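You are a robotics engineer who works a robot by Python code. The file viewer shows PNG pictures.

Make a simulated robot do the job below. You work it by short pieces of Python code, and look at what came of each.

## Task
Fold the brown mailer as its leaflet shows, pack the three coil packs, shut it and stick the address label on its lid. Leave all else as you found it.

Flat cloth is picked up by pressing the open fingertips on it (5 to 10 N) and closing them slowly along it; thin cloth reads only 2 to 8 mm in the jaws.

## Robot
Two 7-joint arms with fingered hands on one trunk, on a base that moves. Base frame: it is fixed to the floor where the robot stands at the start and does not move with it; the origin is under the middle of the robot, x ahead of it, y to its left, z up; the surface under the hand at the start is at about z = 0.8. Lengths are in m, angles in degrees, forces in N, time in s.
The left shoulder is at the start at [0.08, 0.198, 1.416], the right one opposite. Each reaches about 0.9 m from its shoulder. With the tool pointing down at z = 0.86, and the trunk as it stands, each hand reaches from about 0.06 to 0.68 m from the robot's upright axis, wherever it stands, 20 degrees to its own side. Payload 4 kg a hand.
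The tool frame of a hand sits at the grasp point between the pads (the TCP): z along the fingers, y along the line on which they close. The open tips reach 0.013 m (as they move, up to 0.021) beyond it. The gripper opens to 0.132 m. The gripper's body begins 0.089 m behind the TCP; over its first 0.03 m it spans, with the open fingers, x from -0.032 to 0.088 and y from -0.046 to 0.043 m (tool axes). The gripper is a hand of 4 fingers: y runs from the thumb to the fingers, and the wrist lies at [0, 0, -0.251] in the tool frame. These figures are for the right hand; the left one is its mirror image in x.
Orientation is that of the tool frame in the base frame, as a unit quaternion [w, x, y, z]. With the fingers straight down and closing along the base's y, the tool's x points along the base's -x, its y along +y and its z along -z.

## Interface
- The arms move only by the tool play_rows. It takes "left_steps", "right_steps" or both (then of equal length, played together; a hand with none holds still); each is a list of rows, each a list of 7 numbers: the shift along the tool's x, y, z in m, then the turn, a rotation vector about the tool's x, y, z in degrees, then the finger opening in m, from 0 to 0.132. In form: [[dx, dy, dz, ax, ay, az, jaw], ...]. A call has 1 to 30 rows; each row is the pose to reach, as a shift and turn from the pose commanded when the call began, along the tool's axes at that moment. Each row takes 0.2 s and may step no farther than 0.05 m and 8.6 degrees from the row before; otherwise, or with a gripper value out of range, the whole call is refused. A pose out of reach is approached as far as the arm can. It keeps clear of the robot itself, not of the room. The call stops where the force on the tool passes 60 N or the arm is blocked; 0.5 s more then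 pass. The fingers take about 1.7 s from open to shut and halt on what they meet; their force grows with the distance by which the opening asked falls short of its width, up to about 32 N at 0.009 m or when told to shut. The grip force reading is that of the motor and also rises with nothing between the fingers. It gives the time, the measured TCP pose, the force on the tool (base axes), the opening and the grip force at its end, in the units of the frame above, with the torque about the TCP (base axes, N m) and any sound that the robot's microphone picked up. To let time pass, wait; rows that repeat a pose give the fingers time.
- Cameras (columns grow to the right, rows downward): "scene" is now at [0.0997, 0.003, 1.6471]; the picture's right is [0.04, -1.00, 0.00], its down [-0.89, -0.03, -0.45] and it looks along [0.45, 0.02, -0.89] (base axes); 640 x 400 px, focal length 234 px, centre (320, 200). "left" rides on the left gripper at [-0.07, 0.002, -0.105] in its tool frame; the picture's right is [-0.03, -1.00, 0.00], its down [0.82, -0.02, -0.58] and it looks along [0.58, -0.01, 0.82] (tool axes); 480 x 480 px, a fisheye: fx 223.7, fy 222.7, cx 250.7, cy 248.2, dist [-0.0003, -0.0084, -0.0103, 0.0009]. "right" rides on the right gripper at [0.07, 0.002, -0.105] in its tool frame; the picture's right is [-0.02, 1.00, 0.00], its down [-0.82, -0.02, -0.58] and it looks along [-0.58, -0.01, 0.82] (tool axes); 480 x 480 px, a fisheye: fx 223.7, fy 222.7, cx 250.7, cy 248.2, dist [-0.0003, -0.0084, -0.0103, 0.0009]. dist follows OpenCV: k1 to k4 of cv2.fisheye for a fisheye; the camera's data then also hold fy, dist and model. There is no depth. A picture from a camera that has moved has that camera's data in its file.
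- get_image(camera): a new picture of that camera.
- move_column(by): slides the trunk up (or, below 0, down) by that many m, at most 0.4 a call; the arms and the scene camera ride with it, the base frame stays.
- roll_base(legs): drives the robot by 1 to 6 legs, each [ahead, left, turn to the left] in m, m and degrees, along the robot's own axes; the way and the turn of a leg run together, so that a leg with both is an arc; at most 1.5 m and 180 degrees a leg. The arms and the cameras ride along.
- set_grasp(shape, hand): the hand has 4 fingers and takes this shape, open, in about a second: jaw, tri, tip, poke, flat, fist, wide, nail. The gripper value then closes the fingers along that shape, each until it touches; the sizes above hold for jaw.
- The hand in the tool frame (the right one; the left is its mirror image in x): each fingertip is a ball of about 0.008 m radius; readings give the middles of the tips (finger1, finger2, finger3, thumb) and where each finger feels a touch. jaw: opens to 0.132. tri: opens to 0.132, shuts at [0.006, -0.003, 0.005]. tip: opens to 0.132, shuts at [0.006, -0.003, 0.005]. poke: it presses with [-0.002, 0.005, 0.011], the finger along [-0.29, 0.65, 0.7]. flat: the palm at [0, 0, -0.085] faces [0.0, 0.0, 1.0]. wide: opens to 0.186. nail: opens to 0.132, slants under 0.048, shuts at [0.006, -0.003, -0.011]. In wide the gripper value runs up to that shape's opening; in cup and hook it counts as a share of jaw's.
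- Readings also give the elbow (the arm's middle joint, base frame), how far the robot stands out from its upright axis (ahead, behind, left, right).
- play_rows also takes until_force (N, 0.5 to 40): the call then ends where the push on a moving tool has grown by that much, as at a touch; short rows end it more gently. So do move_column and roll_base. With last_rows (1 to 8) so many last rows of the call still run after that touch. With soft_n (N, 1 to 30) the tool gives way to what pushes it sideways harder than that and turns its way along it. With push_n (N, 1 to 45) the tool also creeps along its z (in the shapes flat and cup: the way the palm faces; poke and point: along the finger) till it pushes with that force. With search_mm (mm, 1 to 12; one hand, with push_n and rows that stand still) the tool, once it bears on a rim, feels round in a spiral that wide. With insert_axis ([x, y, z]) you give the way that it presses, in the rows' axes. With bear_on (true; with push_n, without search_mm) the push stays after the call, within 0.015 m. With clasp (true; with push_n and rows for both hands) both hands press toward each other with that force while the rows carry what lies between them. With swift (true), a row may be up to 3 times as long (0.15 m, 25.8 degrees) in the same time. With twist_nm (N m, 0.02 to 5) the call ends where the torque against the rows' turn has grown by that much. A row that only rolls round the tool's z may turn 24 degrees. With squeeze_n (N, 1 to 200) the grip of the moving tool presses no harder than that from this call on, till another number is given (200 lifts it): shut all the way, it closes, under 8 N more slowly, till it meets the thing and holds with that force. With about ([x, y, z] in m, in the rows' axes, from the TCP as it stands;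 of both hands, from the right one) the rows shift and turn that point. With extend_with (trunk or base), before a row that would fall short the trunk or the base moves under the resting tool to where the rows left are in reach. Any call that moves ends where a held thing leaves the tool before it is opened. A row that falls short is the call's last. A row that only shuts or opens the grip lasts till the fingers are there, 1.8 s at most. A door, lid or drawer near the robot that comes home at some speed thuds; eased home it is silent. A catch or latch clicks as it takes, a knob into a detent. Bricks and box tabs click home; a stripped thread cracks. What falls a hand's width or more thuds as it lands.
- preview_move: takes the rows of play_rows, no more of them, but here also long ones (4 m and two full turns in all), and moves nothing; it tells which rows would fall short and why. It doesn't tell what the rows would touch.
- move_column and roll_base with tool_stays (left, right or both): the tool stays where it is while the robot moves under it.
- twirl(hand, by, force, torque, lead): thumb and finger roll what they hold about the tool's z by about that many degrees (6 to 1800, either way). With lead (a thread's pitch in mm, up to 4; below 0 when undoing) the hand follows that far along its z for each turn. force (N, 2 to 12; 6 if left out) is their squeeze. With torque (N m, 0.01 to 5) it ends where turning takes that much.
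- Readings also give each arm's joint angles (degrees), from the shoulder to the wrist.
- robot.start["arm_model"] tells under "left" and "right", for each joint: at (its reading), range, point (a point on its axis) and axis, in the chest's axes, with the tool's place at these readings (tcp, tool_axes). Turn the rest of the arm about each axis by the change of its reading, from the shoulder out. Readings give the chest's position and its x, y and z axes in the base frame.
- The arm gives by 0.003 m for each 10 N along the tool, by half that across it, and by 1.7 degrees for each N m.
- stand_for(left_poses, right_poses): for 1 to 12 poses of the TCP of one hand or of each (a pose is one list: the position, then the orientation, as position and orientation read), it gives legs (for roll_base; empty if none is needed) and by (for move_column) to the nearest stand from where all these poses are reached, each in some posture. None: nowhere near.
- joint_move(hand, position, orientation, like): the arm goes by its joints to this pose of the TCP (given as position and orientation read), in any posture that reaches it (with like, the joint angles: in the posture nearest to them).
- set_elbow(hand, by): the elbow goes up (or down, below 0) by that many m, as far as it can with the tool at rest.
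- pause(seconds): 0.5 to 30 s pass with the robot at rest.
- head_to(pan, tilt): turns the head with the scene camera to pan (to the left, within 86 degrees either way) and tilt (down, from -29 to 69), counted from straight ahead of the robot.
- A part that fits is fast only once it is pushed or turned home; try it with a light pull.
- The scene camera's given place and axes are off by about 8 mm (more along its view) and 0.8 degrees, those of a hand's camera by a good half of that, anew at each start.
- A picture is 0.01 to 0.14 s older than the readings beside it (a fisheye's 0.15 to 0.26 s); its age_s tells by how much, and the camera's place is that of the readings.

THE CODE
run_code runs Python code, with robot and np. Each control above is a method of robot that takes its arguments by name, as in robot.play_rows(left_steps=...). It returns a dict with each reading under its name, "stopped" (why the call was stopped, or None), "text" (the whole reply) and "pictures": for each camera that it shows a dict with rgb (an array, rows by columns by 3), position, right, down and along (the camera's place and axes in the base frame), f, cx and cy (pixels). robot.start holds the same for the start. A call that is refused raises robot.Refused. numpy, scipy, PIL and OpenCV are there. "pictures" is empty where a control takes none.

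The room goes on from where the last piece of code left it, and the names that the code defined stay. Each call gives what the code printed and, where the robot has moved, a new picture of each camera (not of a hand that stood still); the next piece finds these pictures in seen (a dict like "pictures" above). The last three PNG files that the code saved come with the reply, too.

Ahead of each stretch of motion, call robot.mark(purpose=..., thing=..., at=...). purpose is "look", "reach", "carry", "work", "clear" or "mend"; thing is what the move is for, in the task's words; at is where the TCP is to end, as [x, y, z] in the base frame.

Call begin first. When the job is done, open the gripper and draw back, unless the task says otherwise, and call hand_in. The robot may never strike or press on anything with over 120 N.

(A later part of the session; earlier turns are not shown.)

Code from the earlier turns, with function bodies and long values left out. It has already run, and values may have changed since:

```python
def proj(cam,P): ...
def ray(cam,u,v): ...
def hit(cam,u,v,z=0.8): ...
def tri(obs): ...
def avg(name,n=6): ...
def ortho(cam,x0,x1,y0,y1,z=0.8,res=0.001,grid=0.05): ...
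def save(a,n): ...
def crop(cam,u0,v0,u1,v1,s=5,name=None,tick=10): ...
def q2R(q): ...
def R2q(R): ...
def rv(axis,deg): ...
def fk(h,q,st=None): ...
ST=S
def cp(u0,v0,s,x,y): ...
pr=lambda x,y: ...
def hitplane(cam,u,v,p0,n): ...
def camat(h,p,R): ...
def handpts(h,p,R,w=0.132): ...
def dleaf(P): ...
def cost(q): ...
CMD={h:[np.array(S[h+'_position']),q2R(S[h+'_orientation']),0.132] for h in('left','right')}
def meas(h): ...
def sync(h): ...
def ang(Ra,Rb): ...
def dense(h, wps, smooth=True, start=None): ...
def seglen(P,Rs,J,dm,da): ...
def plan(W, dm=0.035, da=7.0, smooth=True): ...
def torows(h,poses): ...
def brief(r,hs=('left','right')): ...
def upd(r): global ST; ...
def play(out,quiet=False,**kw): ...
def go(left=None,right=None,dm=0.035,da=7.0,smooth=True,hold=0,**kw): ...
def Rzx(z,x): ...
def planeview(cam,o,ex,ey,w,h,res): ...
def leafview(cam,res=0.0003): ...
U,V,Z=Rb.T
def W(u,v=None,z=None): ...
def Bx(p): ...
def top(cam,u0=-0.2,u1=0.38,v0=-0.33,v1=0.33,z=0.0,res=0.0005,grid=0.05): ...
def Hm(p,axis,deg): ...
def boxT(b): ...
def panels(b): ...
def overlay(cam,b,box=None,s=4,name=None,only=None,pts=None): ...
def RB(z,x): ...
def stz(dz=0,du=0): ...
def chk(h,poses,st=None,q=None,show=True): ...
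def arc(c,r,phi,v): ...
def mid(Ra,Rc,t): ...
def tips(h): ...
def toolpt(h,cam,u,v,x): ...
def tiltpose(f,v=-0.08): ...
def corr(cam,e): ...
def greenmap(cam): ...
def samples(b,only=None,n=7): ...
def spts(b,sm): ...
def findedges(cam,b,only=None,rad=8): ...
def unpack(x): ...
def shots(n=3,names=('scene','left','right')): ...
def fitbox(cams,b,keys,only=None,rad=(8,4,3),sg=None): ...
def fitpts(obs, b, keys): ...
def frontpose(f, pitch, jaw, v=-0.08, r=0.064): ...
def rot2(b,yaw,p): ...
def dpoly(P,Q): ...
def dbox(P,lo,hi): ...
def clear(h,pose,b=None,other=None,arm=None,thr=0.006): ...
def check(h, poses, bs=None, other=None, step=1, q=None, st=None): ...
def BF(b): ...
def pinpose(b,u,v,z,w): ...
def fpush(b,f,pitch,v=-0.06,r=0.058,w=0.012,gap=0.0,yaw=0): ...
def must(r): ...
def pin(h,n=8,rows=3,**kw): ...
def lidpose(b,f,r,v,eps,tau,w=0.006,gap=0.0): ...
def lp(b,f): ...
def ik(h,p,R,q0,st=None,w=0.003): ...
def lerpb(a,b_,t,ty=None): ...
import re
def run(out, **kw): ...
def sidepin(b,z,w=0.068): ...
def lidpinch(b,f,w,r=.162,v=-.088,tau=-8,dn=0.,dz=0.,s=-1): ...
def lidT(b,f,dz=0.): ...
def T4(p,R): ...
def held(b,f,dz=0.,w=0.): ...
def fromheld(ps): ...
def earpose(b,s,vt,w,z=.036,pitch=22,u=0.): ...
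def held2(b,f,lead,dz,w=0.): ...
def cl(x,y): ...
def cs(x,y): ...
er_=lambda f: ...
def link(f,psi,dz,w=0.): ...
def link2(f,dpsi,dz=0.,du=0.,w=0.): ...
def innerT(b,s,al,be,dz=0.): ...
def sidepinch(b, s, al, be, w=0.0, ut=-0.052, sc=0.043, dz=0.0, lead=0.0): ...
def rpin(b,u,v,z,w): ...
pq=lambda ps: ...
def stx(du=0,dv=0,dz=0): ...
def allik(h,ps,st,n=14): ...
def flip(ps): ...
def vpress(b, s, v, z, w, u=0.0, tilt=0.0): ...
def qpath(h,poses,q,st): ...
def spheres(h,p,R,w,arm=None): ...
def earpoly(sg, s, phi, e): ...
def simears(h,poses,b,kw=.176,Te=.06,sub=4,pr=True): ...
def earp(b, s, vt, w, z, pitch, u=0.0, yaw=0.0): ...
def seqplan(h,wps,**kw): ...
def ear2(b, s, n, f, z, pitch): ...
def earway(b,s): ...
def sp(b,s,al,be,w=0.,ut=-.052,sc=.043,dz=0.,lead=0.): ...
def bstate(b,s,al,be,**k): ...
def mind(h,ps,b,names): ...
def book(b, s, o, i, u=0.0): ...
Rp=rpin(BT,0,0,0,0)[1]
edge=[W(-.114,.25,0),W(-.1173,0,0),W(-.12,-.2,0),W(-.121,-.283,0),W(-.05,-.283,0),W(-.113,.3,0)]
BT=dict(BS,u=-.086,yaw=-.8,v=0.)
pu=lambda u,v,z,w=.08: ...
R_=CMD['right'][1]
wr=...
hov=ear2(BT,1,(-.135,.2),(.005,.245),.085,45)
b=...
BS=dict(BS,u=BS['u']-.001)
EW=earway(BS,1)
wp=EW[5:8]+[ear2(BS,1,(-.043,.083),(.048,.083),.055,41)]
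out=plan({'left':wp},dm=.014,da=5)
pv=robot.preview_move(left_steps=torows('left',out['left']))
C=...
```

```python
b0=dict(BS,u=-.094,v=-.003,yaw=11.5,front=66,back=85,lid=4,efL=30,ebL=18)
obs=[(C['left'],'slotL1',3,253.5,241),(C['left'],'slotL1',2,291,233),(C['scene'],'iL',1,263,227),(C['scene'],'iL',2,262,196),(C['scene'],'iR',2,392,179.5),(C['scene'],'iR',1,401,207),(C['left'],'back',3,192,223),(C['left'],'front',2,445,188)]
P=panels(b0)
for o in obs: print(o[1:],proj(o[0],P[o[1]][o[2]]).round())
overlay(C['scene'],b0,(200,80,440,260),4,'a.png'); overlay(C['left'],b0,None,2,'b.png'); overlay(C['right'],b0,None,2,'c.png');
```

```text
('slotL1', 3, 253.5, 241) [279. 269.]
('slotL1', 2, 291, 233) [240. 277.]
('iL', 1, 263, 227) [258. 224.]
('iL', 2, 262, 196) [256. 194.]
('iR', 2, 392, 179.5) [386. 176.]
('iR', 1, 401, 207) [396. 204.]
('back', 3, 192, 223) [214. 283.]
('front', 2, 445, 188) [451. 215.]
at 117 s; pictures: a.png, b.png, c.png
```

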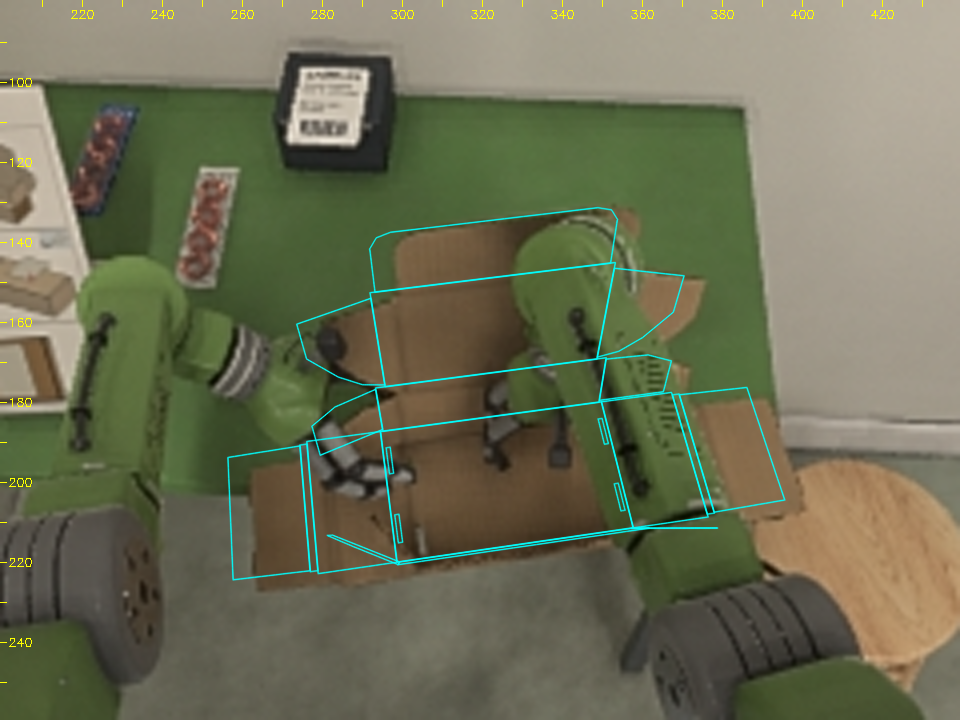

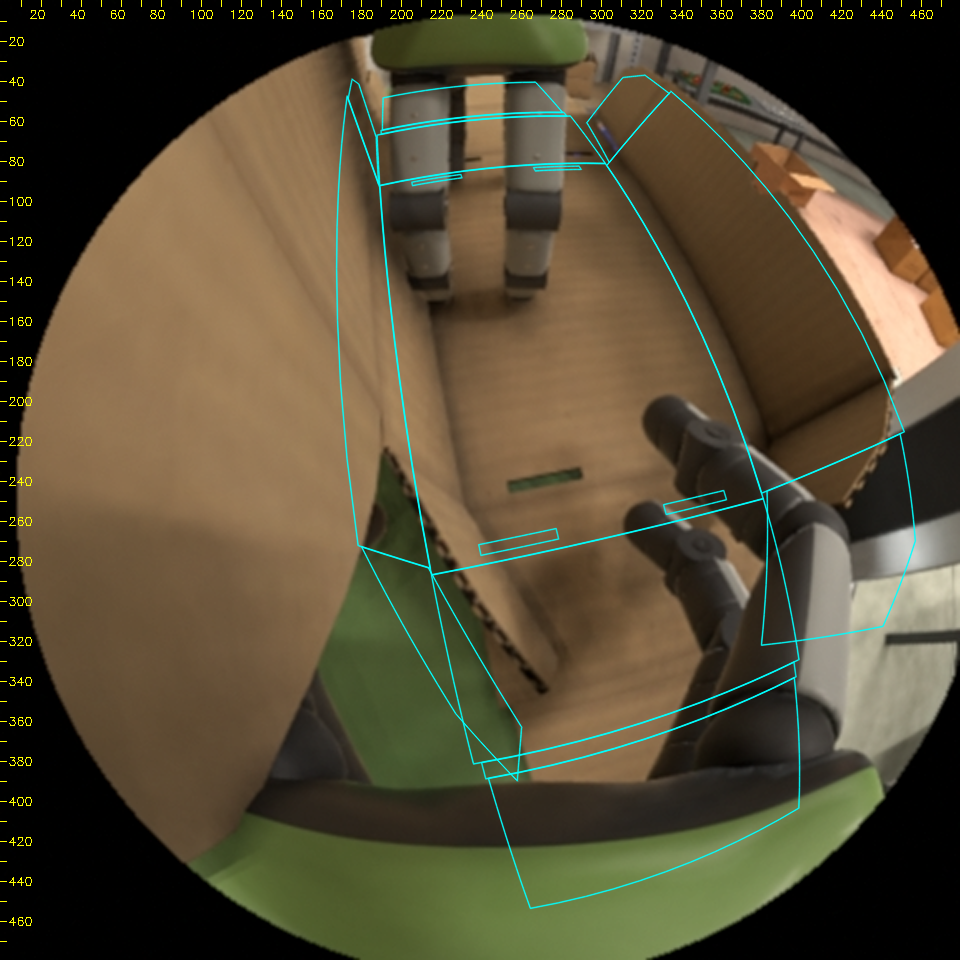

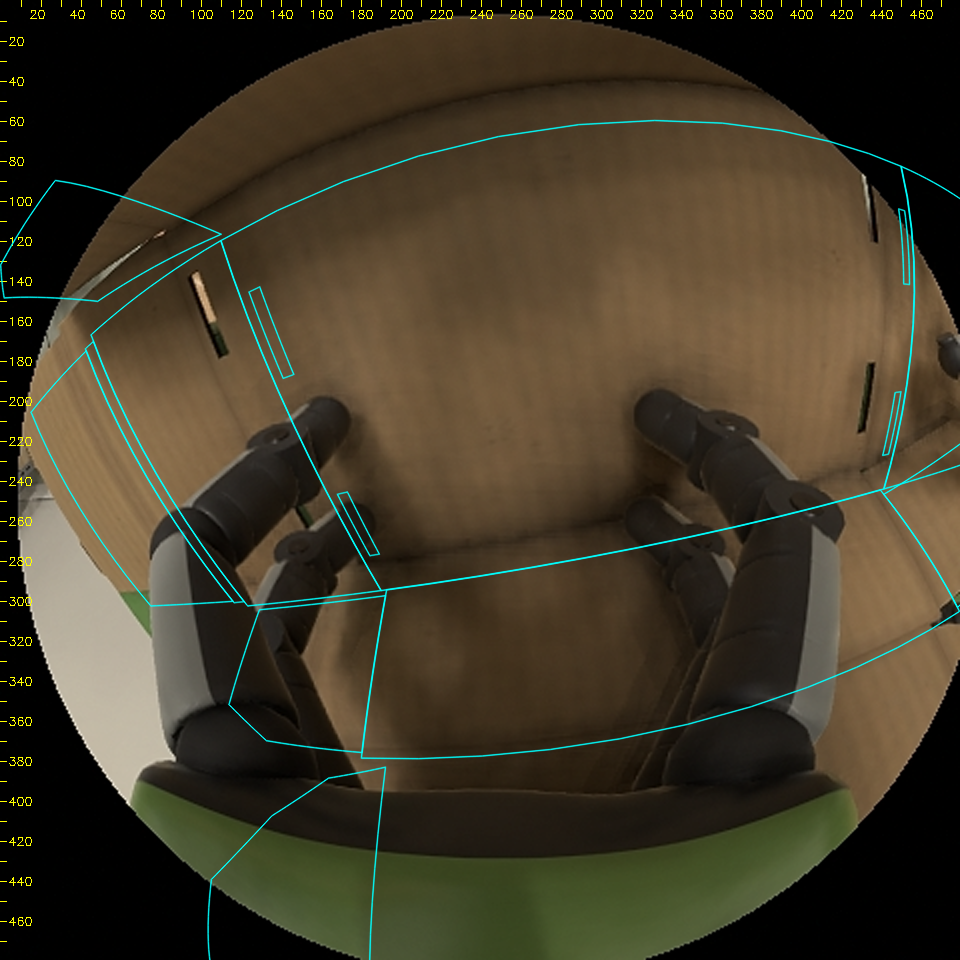

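```python
obs=[(C['left'],'slotL1',2,253.5,243),(C['left'],'slotL1',3,290,237),(C['scene'],'iL',1,263,227),(C['scene'],'iL',2,262,196),(C['scene'],'iR',2,392,179.5),(C['scene'],'iR',1,401,207),(C['left'],'back',2,192,223),(C['left'],'front',2,445,188),(C['left'],'ebL',2,271,345),(C['left'],'ebL',1,279,330),(C['left'],'efL',3,422,253),
(C['right'],'slotR0',3,95,136),(C['right'],'slotR0',2,109.5,178),(C['right'],'slotL1',3,437,180),(C['right'],'slotL1',2,432,215),(C['right'],'slotL0',2,439,120),(C['scene'],'dR',4,375.5,150),(C['scene'],'tuck',5,357,131)]
b1=fitpts(obs[:-1],dict(b0,v=-.03,u=-.107),['u','v','yaw','front','back','lid','efL','ebL','dL'])
overlay(C['scene'],b1,(200,80,440,260),4,'a.png'); overlay(C['left'],b1,None,2,'b.png',pts=tips('left'))
F,R0=BF(b1); print(((tips('left')-F(0,0,0))@R0).round(3),((tips('right')-F(0,0,0))@R0).round(3))
print(clear('left',(*meas('left'),.077),b1),clear('right',(*meas('right'),.08),b1))
```

```text
[ -0.8   4.3   0.    3.2  -0.1  -0.3  -0.3  -0.2   0.1  -0.1   0.7   0.9  -1.3   1.7 -10.8   0.8   2.9   1.8  -2.4   0.5   4.4  -7.   -1.9  -1.8  -1.4  -3.1
  -0.3   0.1  -0.7  -0.1  -0.5   1.2   1.2  -0.4] {'u': -0.1049, 'v': -0.0248, 'yaw': 10.8416, 'front': 92.587, 'back': 80.4588, 'lid': 6.5408, 'efL': 35.8694, 'ebL': 21.0105, 'dL': 0.0}
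[[0.095 0.091 0.054]
 [0.098 0.114 0.026]
 [0.007 0.133 0.026]
 [0.003 0.108 0.053]] [[ 0.023  0.018  0.013]
 [ 0.058  0.012  0.013]
 [ 0.04  -0.08   0.012]
 [ 0.003 -0.074  0.013]]
['back/tip 5', 'dL/palm -2'] ['table/tip 4', 'base/tip 1', 'back/dist 2', 'lid/cam 2']
at 117 s; pictures: a.png, b.png
```

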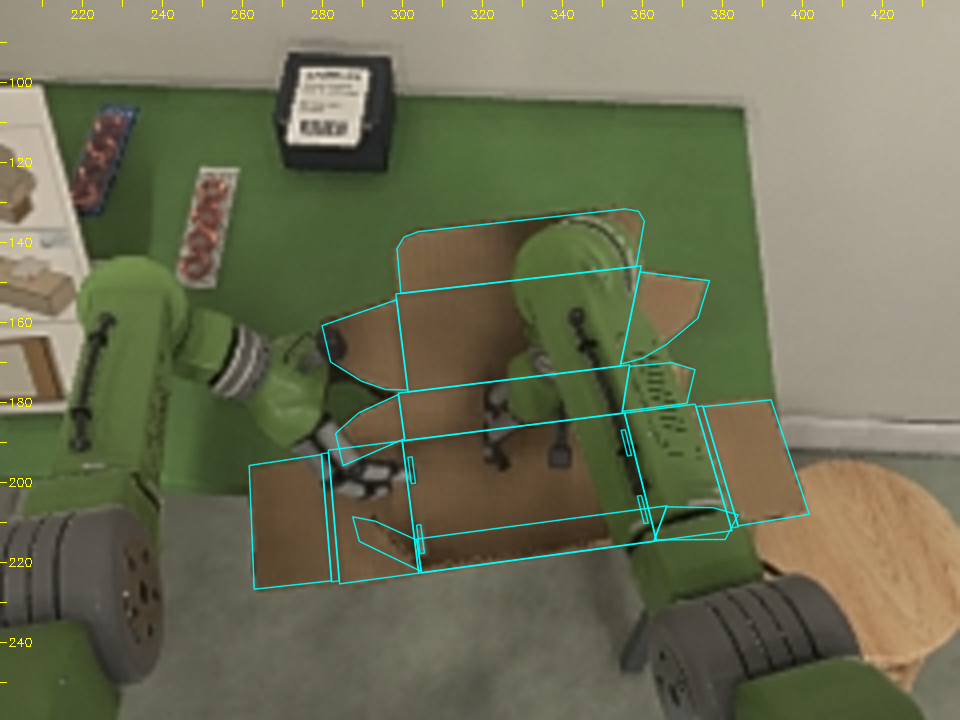

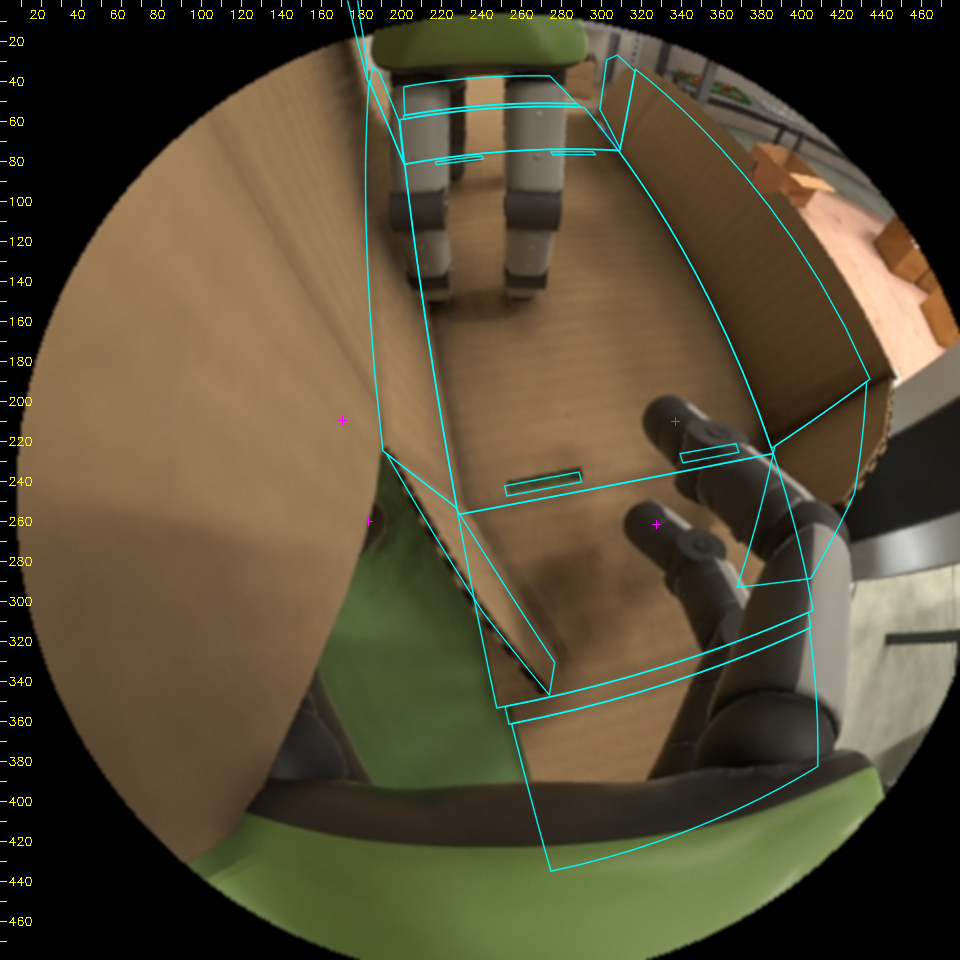

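```python
b1=dict(b1,front=68,efL=30); B1=dict(b1,back=65,lid=5)
sync('left'); CMD['left'][2]=.077
def way2(b,s,pt=33):
    return [ear2(b,s,(-.015,.155),(.108,.132),.053,40),ear2(b,s,(-.035,.197),(.108,.168),.05,37),ear2(b,s,(-.075,.188),(.07,.158),.048,pt),ear2(b,s,(-.079,.157),(.069,.155),.048,pt),
            ear2(b,s,(-.055,.147),(.055,.147),.048,pt),ear2(b,s,(-.04,.127),(.043,.127),.05,pt),ear2(b,s,(-.04,.10),(.044,.10),.052,pt-2),ear2(b,s,(-.044,.08),(.049,.08),.053,pt-3)]
EW=way2(B1,1)
out=plan({'left':EW[:2]},dm=.016,da=5); _=check('left',out['left'],b1,(*meas('right'),.08))
PS=seqplan('left',EW[1:],dm=.014,da=5); res=simears('left',PS,B1,Te=.08)
for i in range(0,len(PS),2): print(i,[int(1000*mind('left',PS[i],dict(B1,back=bk),['dL','lid'])) for bk in (65,75,82,90)])
out=plan({'left':EW},dm=.016,da=5); print(robot.preview_move(left_steps=torows('left',out['left']))['text'])
```

```text
0 l [-0.079  0.112  0.043]  [  13   10   35   32   84 -112   18] []
1 l [-0.082  0.125  0.043]  [  15   11   28   39   86 -115   20] []
2 l [-0.086  0.139  0.042]  [  17   12   24   44   87 -118   22] []
3 l [-0.091  0.151  0.042]  [  19   14   21   45   89 -121   22] []
4 l [-0.096  0.164  0.04 ]  [  21   15   18   46   91 -123   21] []
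5 l [-0.103  0.176  0.039]  [  23   17   16   45   92 -126   20] []
1 [0.022 0.196 0.037] 0.131 [68. 30.] tipa 20 [65. 21.] tipa 10 []
2 [0.009 0.193 0.036] 0.131 [68. 30.] tipa 21 [67. 21.] tipa -0 []
3 [0.001 0.187 0.036] 0.132 [68. 30.] tipa 21 [78. 21.] tipa -0 []
4 [-0.002  0.18   0.036] 0.132 [68. 30.] tipa 15 [81. 21.] tipa -0 []
5 [-0.004  0.172  0.036] 0.132 [68. 30.] tipa 9 [82. 21.] tipa -0 []
6 [-0.004  0.168  0.036] 0.123 [68. 30.] tipa 2 [87. 21.] tipa -1 []
7 [-0.002  0.165  0.036] 0.106 [82. 30.] tipa -0 [91. 26.] tipa -1 []
8 [0.001 0.159 0.036] 0.089 [96. 33.] tipa -1 [89. 39.] tipa -1 []
9 [0.001 0.146 0.037] 0.073 [79. 70.] tipa -1 [73. 71.] tipa -1 []
10 [0.002 0.132 0.038] 0.067 [68. 89.] tipa -1 [65. 89.] tipa -1 []
11 [0.002 0.119 0.039] 0.068 [ 64. 104.] tipa -1 [ 61. 105.] tipa -1 []
12 [0.002 0.106 0.039] 0.071 [ 61. 118.] tipa -1 [ 57. 119.] tipa -1 []
13 [0.002 0.093 0.04 ] 0.077 [ 59. 130.] tipa -0 [ 55. 132.] tipa -0 []
0 [37, 44, 50, 56]
2 [43, 41, 41, 43]
4 [44, 39, 38, 37]
6 [45, 39, 37, 36]
8 [45, 38, 34, 31]
10 [39, 27, 21, 15]
12 [29, 16, 8, 0]
every row is in reach
left fingertips at the last pose, as now bent (base frame): [[0.321, 0.016, 0.854], [0.312, 0.031, 0.823], [0.229, -0.007, 0.823], [0.237, -0.024, 0.853]]
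at 117 s; pictures: scene
```

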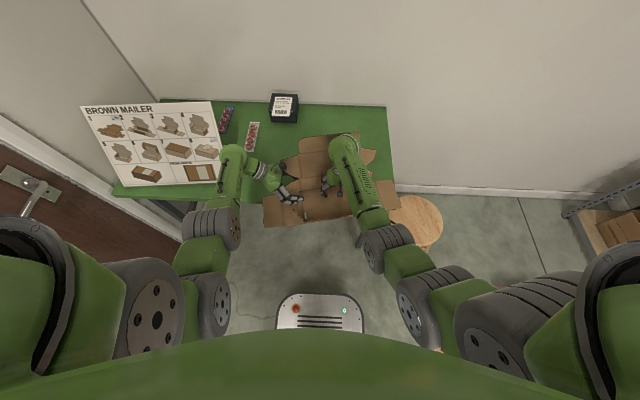

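```python
robot.mark(purpose='mend',thing='mailer left ears',at=list(EW[3][0]))
out=plan({'left':EW[:2]},dm=.018,da=5); must(run(out))
C=shots(3); b=fitbox([C['scene'],C['left'],C['right']],B1,['u','v','yaw','front','back','lid','efL','ebL'],rad=(8,5,3))
overlay(C['scene'],b,(200,80,440,260),4,'a.png'); overlay(C['left'],b,None,2,'b.png',pts=tips('left'))
```

```text
t 118.4 stopped: None
  left p [0.2626 0.1166 0.8384] err [-1.5 -0.5 -0.2] 0.3 F [0.5, 0.4, -0.5] T [0.0, 0.01, -0.02] w 0.1231 g 0.0 q [  23.   10.   42.   17.   86. -116.    9.]
  * right_still pressing with 20
  * right_touch [[0.0201, 0.0521, 0.0142], [-0.0174, 0.0481, 0.0137], [-0.0172, -0.0492, 0.0144], None]
  * left joints allow a turn about the tool's z of [190.0, -170.0]
  * stops so far 1
[88, 11, 5] 0.53 {'u': -0.1039, 'v': -0.0235, 'yaw': 11.7853, 'front': 68.0, 'back': 64.4473, 'lid': 8.3995, 'efL': 30.0, 'ebL': 20.1073}
at 119 s; pictures: scene, left, a.png, b.png
```

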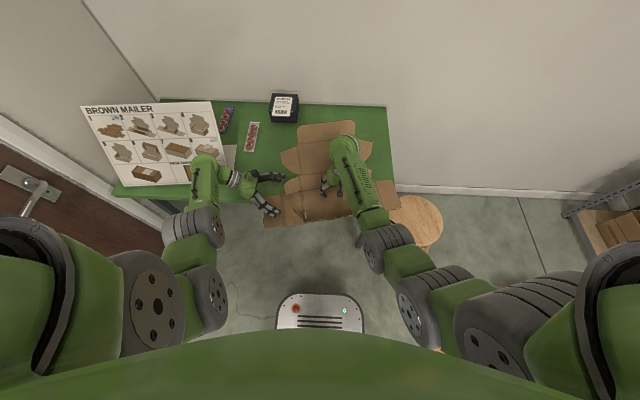

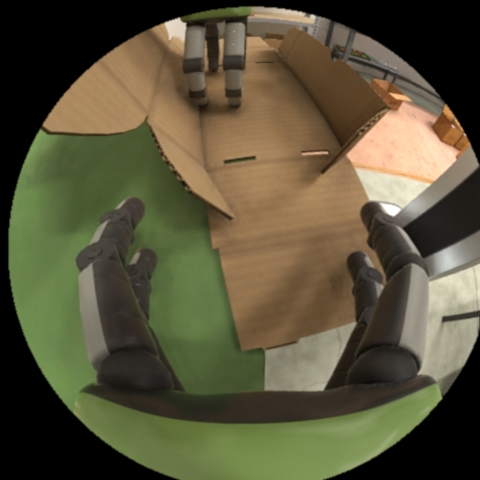

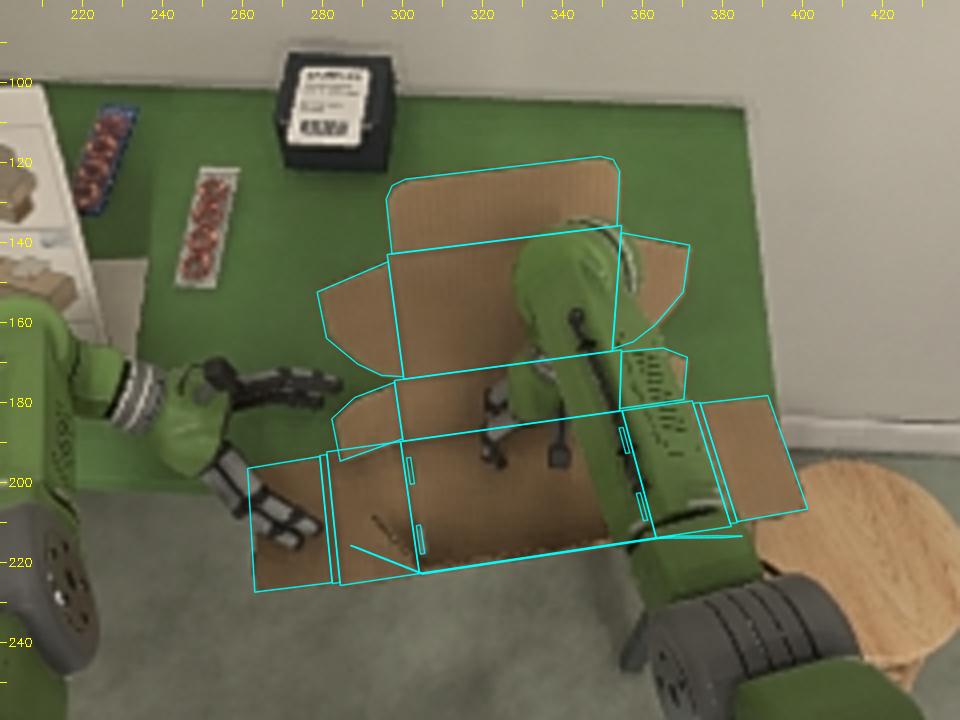

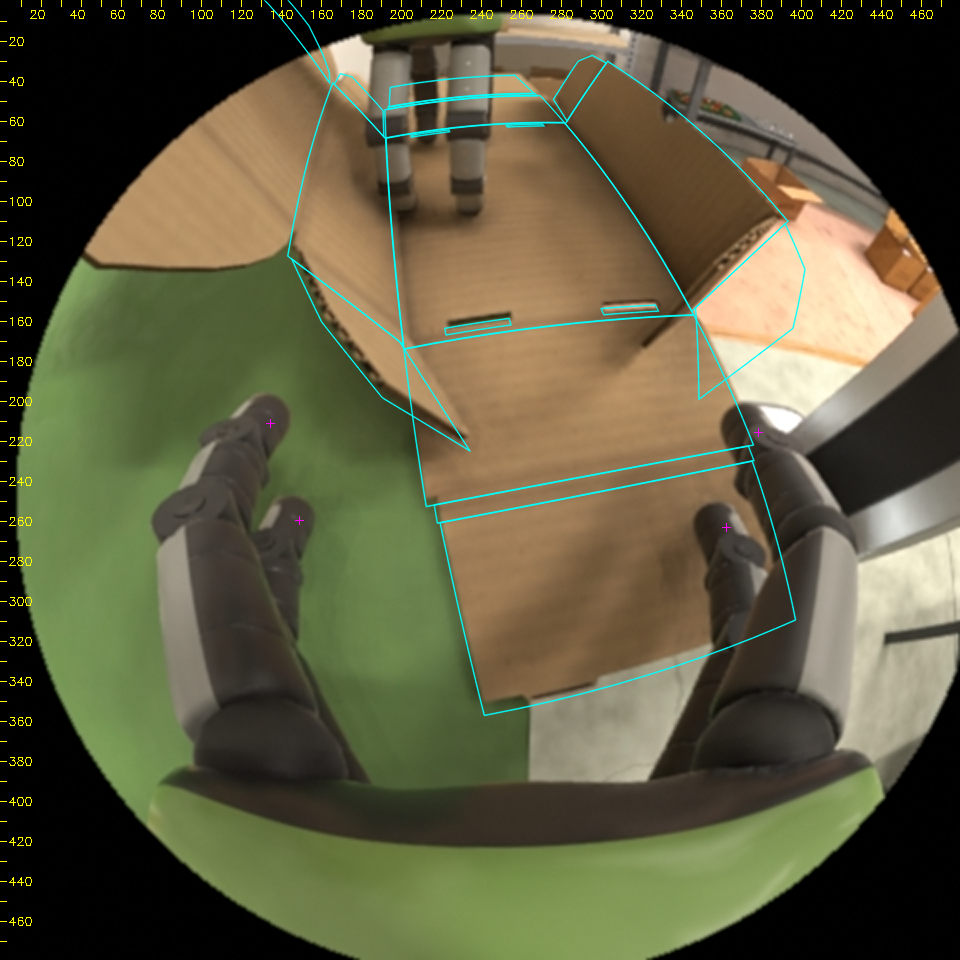

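```python
B1=dict(b,v=b['v']-.002,yaw=11.4,efL=57,ebL=23)
wp=[ear2(B1,1,(-.055,.178),(.078,.163),.047,35),ear2(B1,1,(-.05,.163),(.049,.153),.046,34),ear2(B1,1,(-.04,.138),(.037,.137),.048,33),ear2(B1,1,(-.037,.12),(.037,.12),.05,32)]
out=plan({'left':wp},dm=.012,da=5); out['left']+=[out['left'][-1]]*2
robot.mark(purpose='work',thing='mailer left ears',at=list(wp[-1][0])); must(run(out))
C=shots(2); b=dict(B1,efL=90,ebL=90,front=70,back=68)
overlay(C['scene'],b,(200,80,440,260),4,'a.png'); overlay(C['left'],b,None,2,'b.png',pts=tips('left'))
```

```text
!! stopped in row 10 (left hand): the held thing left the tool; the commanded pose is now the measured one
t 122.8 stopped: None
  left p [0.2507 0.0393 0.8301] err [-3.5 -3.  -7.3] 0.6 F [-10.5, 2.0, 13.5] T [0.15, -0.64, -0.01] w 0.0584 g 0.0 q [  17.  -15.   56.   29.   89. -102.   11.]
  * left_touch [[-0.0166, 0.049, 0.0081], [0.0232, 0.0374, 0.0147], [0.0189, -0.0321, 0.0097], [-0.01, -0.0582, -0.0472]]
  * right_still pressing with 20
  * right_touch [[0.0216, 0.0481, 0.0132], None, [-0.0152, -0.0516, 0.0137], None]
  * left joints allow a turn about the tool's z of [190.0, -170.0]
  * stops so far 1
at 123 s; pictures: scene, left, a.png, b.png
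```

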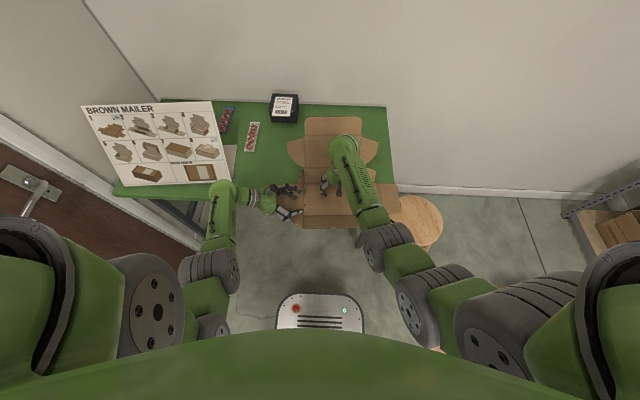

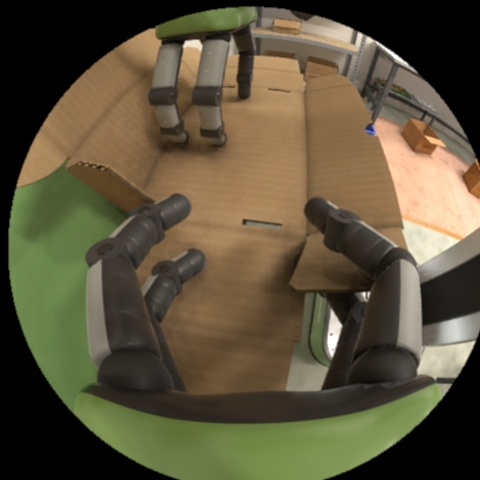

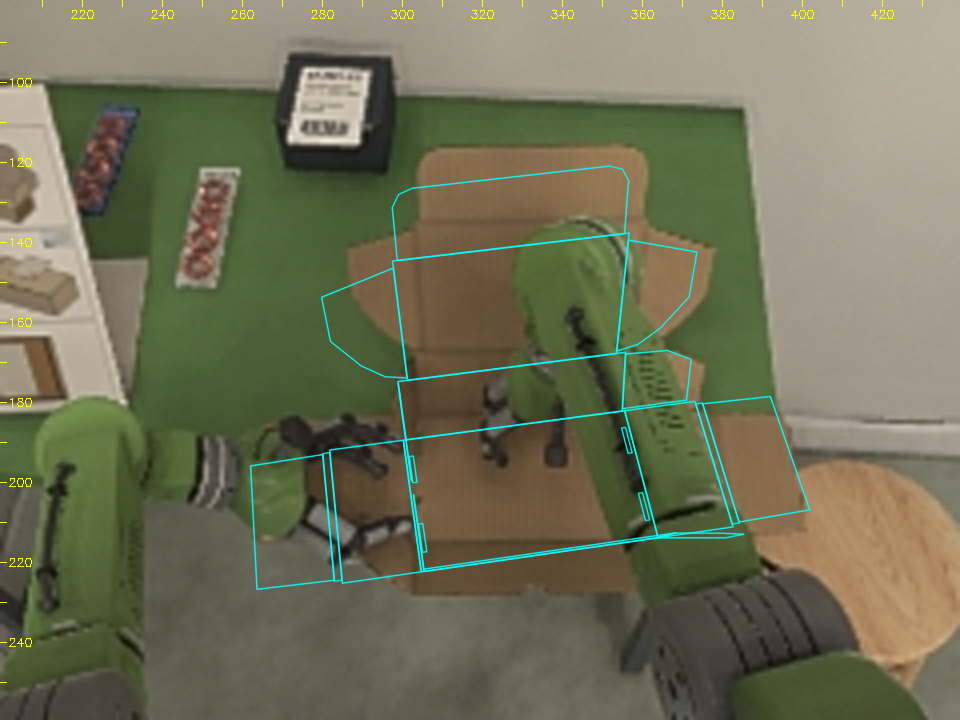

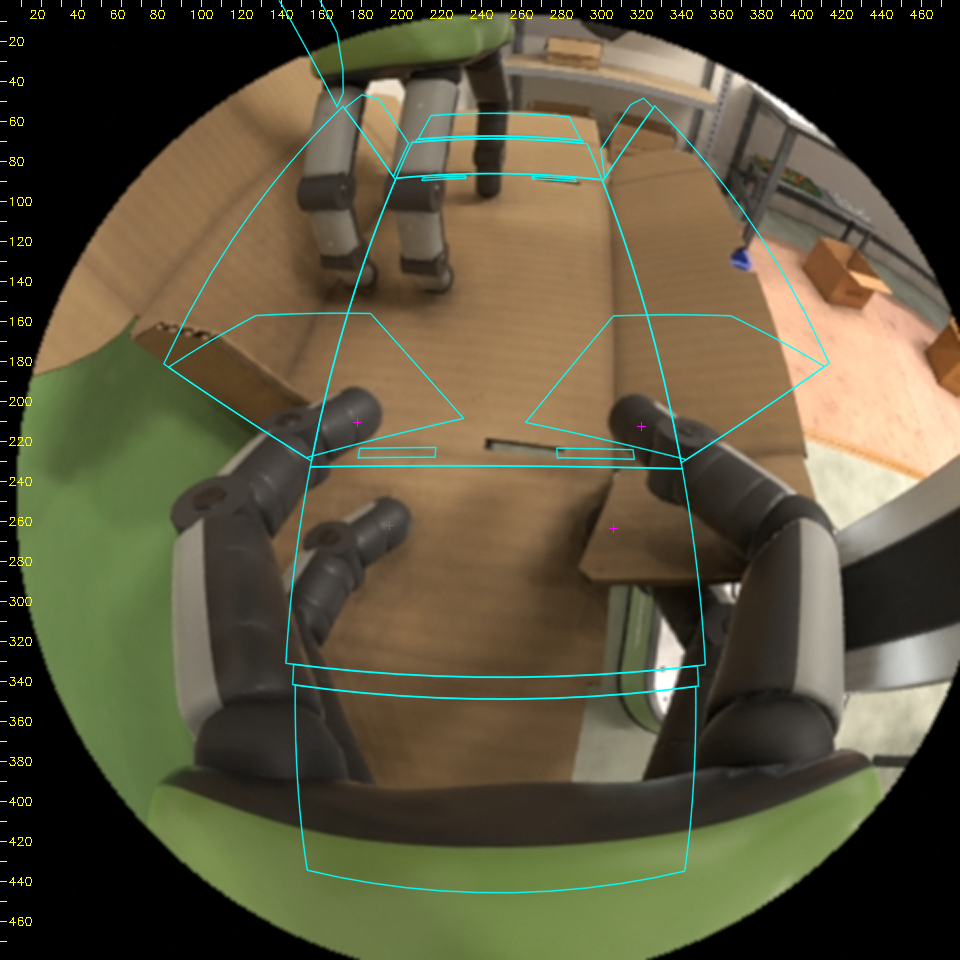

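```python
print(ST['text'])
print([ (Bx(p).round(4),round(j,3)) for p,R,j in out['left']])
print(Bx(tips('left')).round(4),Bx(tips('right')).round(4))
b0=dict(B1,u=-.092,v=-.037,yaw=1.5,front=25,back=62,efL=80,ebL=75)
b=fitbox([C['scene'],C['left'],C['right']],b0,['u','v','yaw','front','back','lid'],rad=(8,5,3))
overlay(C['scene'],b,(200,80,440,260),4,'a.png'); overlay(C['left'],b,None,2,'b.png',pts=tips('left')); overlay(C['right'],b,None,2,'c.png');
```

```text
t: 122.8
left_position: [0.2507, 0.0393, 0.8301]
left_orientation: [0.407, 0.475, 0.736, -0.258]
left_wrist_force: [-10.5, 2.0, 13.5]
left_ft_torque: [0.15, -0.64, -0.01]
left_gripper_width: 0.0584
left_grip_force: 0.0
left_shape: jaw
left_fingertips: [[-0.0174, 0.043, 0.0059], [0.0183, 0.0379, 0.005], [0.0177, -0.0331, 0.0041], [-0.0179, -0.0356, 0.0052]]
left_touch: [[-0.0166, 0.049, 0.0081], [0.0232, 0.0374, 0.0147], [0.0189, -0.0321, 0.0097], [-0.01, -0.0582, -0.0472]]
left_joint angles: [17.4, -14.8, 55.5, 29.0, 88.9, -101.6, 10.7]
left_elbow: [-0.0704, 0.0936, 1.102]
right_position: [0.3536, -0.0905, 0.8169]
right_orientation: [0.006, -0.106, 0.994, 0.003]
right_wrist_force: [5.0, -1.3, 19.0]
right_still pressing with: 20
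right_ft_torque: [0.08, 0.06, -0.13]
right_gripper_width: 0.0801
right_grip_force: 0.1
right_shape: jaw
right_fingertips: [[0.0178, 0.0459, 0.0052], [-0.0176, 0.0483, 0.0046], [-0.0183, -0.0503, 0.005], [0.0181, -0.0485, 0.0057]]
right_touch: [[0.0216, 0.0481, 0.0132], -, [-0.0152, -0.0516, 0.0137], -]
right_joint angles: [-17.6, 16.9, 17.7, 57.4, 36.5, -111.5, -34.7]
right_elbow: [0.0909, -0.252, 1.093]
left joints allow a turn about the tool's z of: [190.0, -170.0]
trunk travel left (down, up): [-0.78, 0.06]
robot x, y, heading: [-0.1806, -0.1696, 13.8]
stands out: [0.596, 0.275, 0.357, 0.282]
chest position: [-0.1853, -0.1677, 1.3705]
chest axes: [[0.9719, 0.2354, 0.0025], [-0.2354, 0.9719, -0.0007], [-0.0026, 0.0001, 1.0]]
head pan, tilt: [2.1, 63.1]
stops so far: 1
[(array([-0.1142,  0.1697,  0.037 ]), 0.125), (array([-0.1232,  0.1629,  0.0357]), 0.121), (array([-0.1297,  0.1558,  0.0348]), 0.112), (array([-0.1349,  0.1487,  0.0341]), 0.094), (array([-0.1375,  0.1398,  0.034 ]), 0.079), (array([-0.1361,  0.128 ,  0.0351]), 0.067), (array([-0.1338,  0.1166,  0.0362]), 0.06), (array([-0.1304,  0.1057,  0.0374]), 0.058), (array([-0.1304,  0.1057,  0.0374]), 0.058), (array([-0.1304,  0.1057,  0.0374]), 0.058)]
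[[-0.0896  0.0977  0.0419]
 [-0.0982  0.1163  0.0122]
 [-0.168   0.1031  0.0127]
 [-0.1668  0.083   0.0422]] [[-0.0814 -0.0004  0.0117]
 [-0.0459  0.0012  0.0127]
 [-0.0475 -0.0974  0.0119]
 [-0.0838 -0.0947  0.0107]]
[82, 7, 5] 0.54 {'u': -0.0896, 'v': -0.0265, 'yaw': 3.922, 'front': 25.0, 'back': 65.2957, 'lid': 3.6164}
at 123 s; pictures: a.png, b.png, c.png
```

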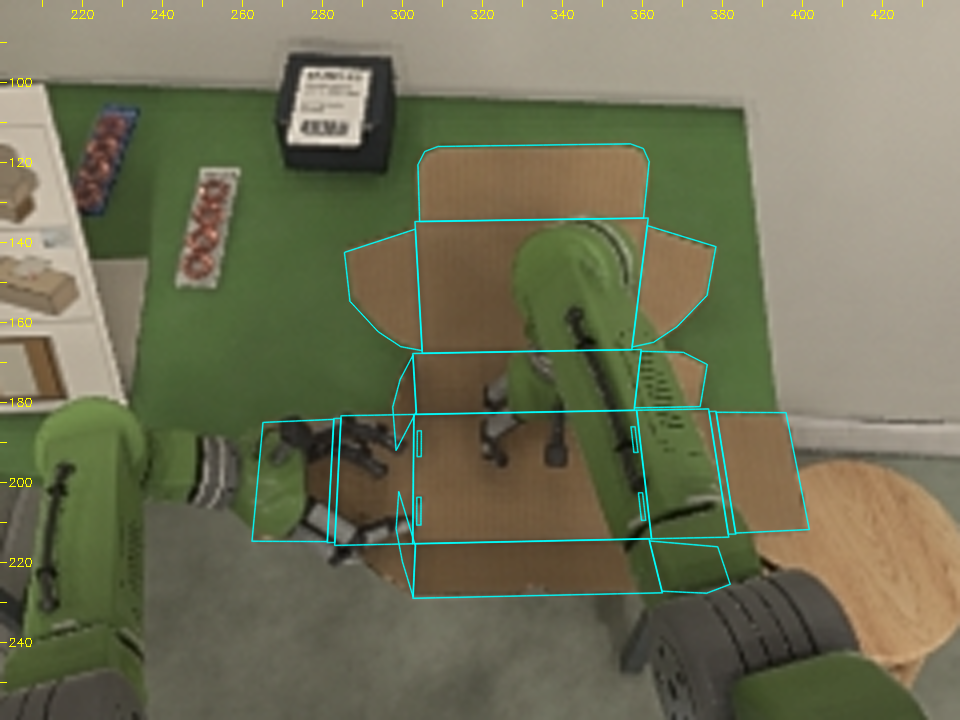

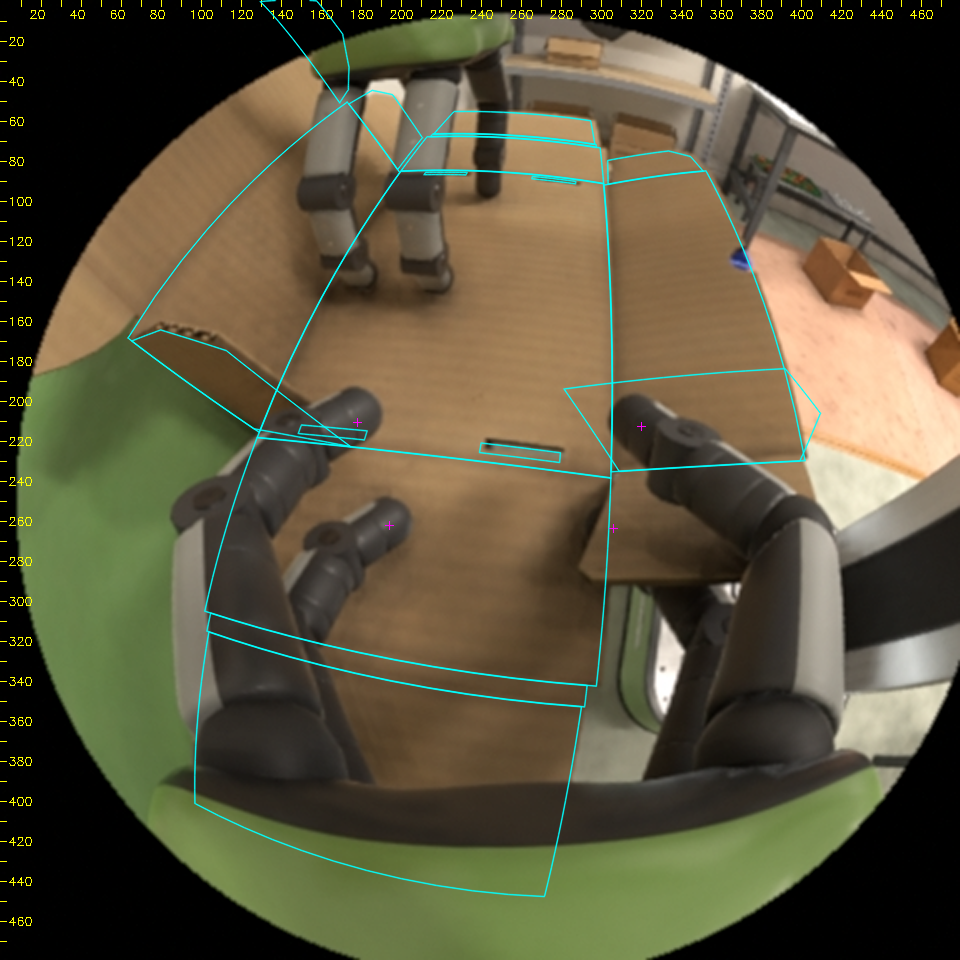

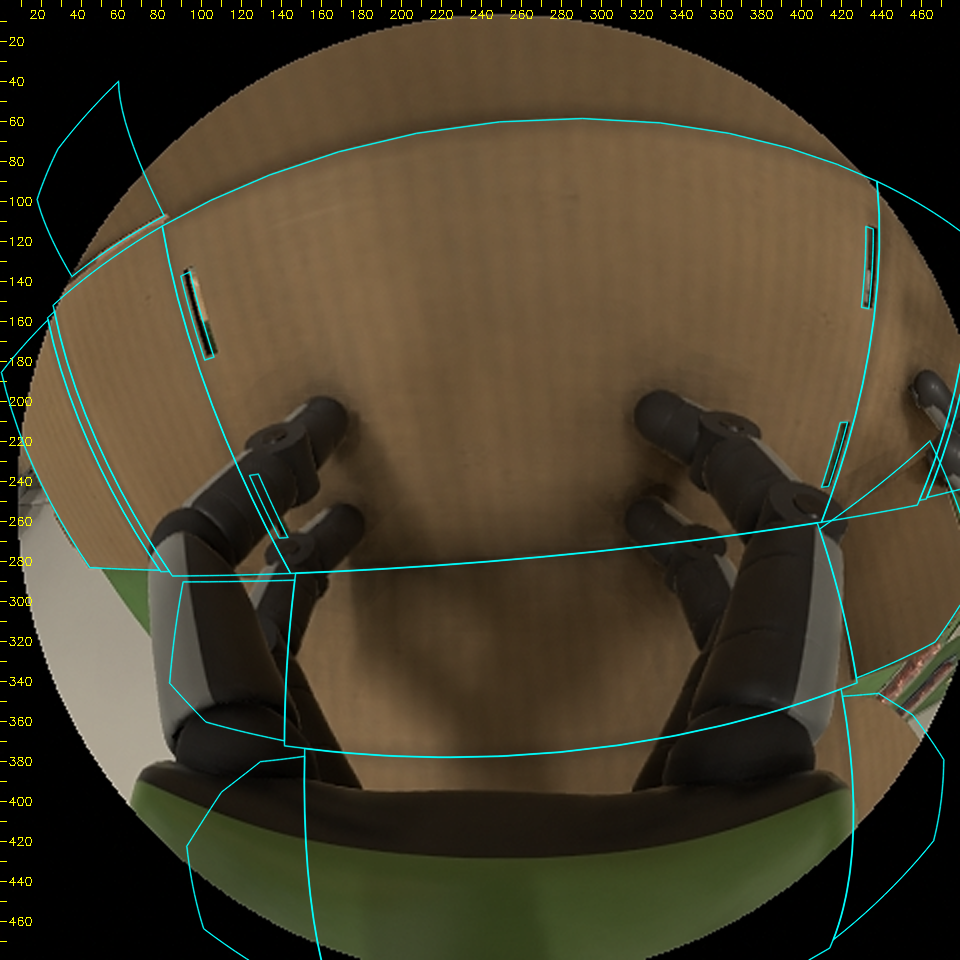

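```python
import ast
def cmdpos(h):
    t=robot.preview_move(**{h+'_steps':[[0,0,0,0,0,0,float(CMD[h][2])]]})['text']
    m=re.search(h+r' fingertips at the last pose[^\[]*(\[\[.*?\]\])',t); Tp=np.array(ast.literal_eval(m.group(1))); L=np.array(ST[h+'_fingertips'])
    return Tp.mean(0)-CMD[h][1]@L.mean(0)
for h in('left','right'): print(h,((cmdpos(h)-CMD[h][0])*1000).round(1),((meas(h)[0]-cmdpos(h))*1000).round(1))
r=upd(robot.pause(seconds=.5)); brief(r)
save(np.concatenate([crop(C['left'],250,170,450,390,4),crop(C['scene'],262,178,317,238,880/60)[:880]],1) if False else crop(C['left'],240,160,450,390,4),'a.png'); save(crop(C['scene'],255,170,325,240,12),'b.png')
```

```text
left [ -1.4  -6.  -12.6] [-2.   3.   5.3]
right [-1.7 -0.8 -3.7] [ 4.7  1.4 12. ]
t 123.3 stopped: None
  left p [0.2523 0.0398 0.8305] err [-1.9 -2.5 -6.9] 0.7 F [-6.7, 4.7, 14.6] T [0.06, -0.29, -0.08] w 0.0587 g 0.2 q [  17.  -15.   56.   29.   89. -102.   11.]
  right p [ 0.3537 -0.0905  0.8172] err [3.  0.6 8.6] 0.6 F [4.2, -3.6, 22.3] T [0.16, 0.18, -0.15] w 0.0802 g 0.2 q [ -18.   17.   18.   58.   37. -112.  -35.]
  * left_mean force [-8.32, 3.41, 14.92]
  * left_touch [[-0.0165, 0.0489, 0.0084], [0.0231, 0.0367, 0.0141], [0.0202, -0.0348, 0.0128], [-0.0099, -0.0594, -0.0469]]
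  * right_mean force [4.51, -3.0, 20.6]
  * right_still pressing with 20
  * right_touch [[0.021, 0.0478, 0.0137], None, [-0.0159, -0.0515, 0.014], None]
  * stops so far 1
at 123 s; pictures: scene, a.png, b.png
```

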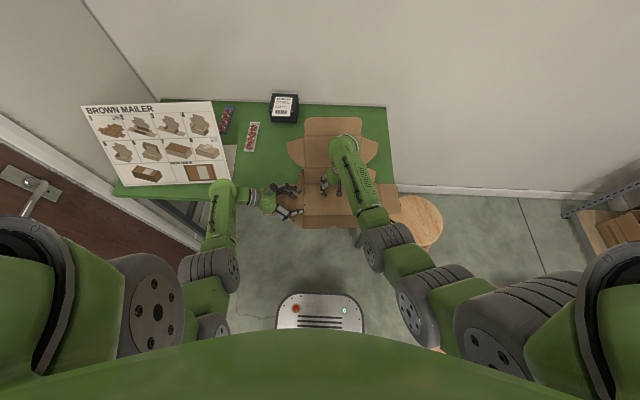

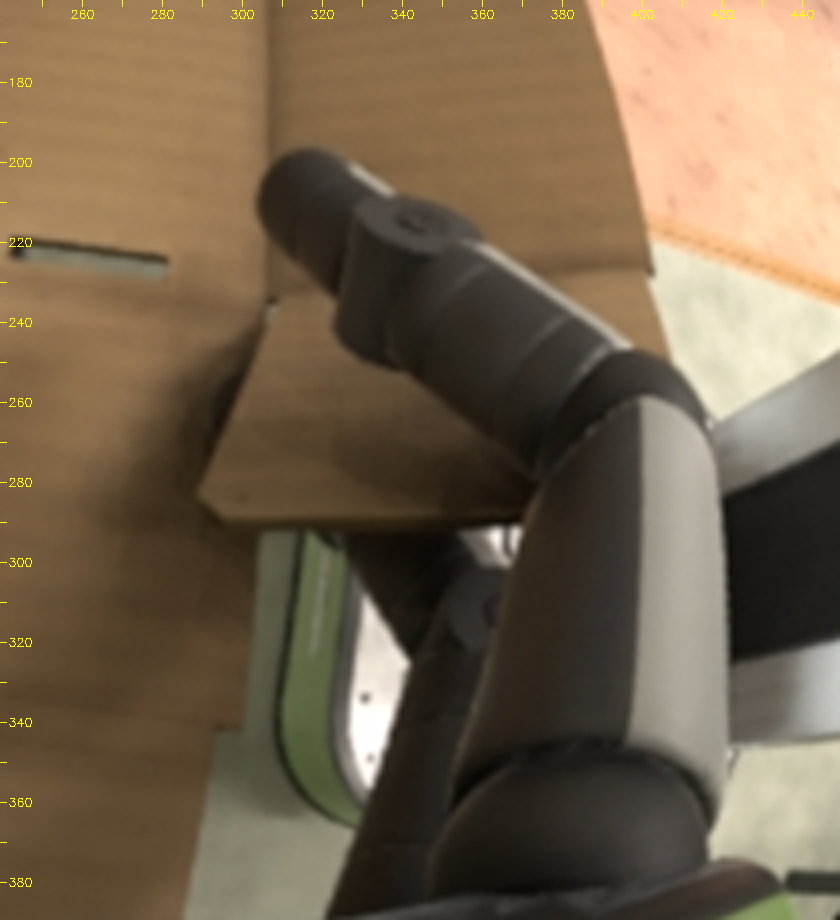

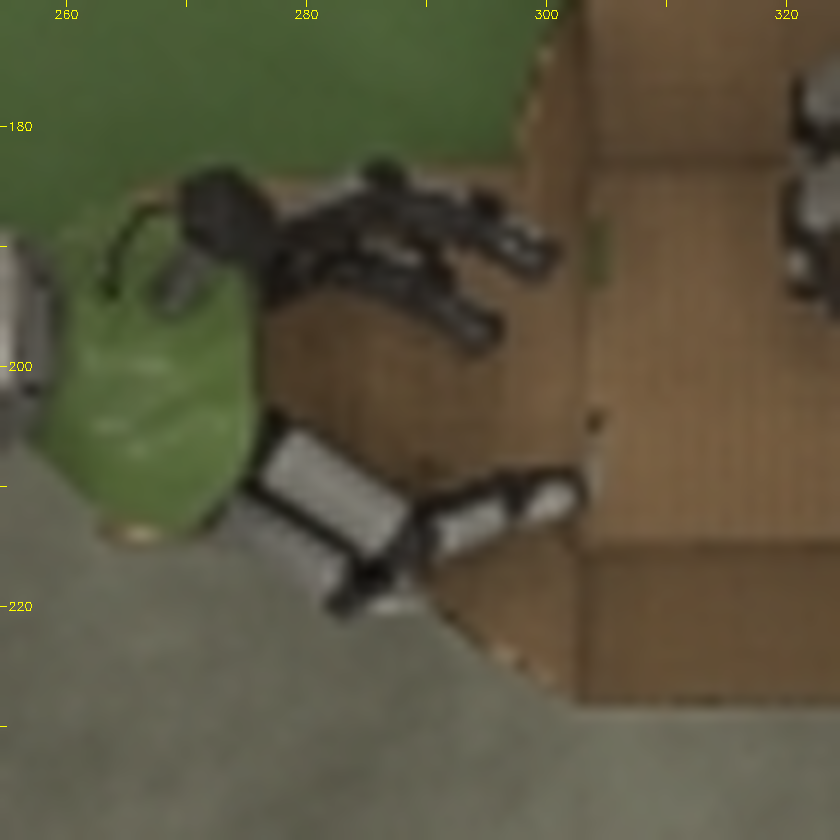

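```python
def resync(h):
    sync(h); CMD[h][0]=cmdpos(h)
def run(out,**kw):
    # play; any stop is shown and ends the piece
    r=play(out,quiet=True,**kw)
    if r['stopped']:
        print('!!',r['stopped']); m={h:meas(h)[0] for h in out}
        for h in out: resync(h)
    brief(r,list(out)); return r
CMD['left'][0]=cmdpos('left'); p,R=meas('left'); Rc=CMD['left'][1]
wp=[(p+Z*.003-R[:,2]*.004,Rc,.0584),(p+Z*.004-R[:,2]*.045,Rc,.06),(p+Z*.004-R[:,2]*.09,Rc,.075)]
out=plan({'left':wp},dm=.014); robot.mark(purpose='mend',thing='mailer left ears',at=list(wp[-1][0]))
r=run(out)
C=shots(3); b=fitbox([C['scene'],C['left'],C['right']],dict(b,front=62,efL=45,ebL=55),['u','v','yaw','front','back','lid','efL','ebL'],rad=(8,5,3))
overlay(C['scene'],b,(220,100,420,250),5,'a.png'); overlay(C['left'],b,(60,20,440,320),3,'b.png',pts=tips('left'))
```

```text
t 126.3 stopped: None
  left p [0.2217 0.1091 0.8839] err [0.9 0.3 0.9] 1.4 F [0.4, -0.9, 0.1] T [0.02, 0.04, 0.01] w 0.0755 g 0.1 q [  29.  -18.   67.   27.   95. -120.   21.]
  * right_still pressing with 20
  * right_touch [[0.0203, 0.0487, 0.0146], None, [-0.0174, -0.0486, 0.0147], None]
  * left joints allow a turn about the tool's z of [210.0, -160.0]
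  * stops so far 1
[87, 17, 6] 0.58 {'u': -0.0898, 'v': -0.0263, 'yaw': 3.9764, 'front': 48.0023, 'back': 56.5722, 'lid': 6.3937, 'efL': 45.0, 'ebL': 42.8703}
at 126 s; pictures: scene, left, a.png, b.png
```

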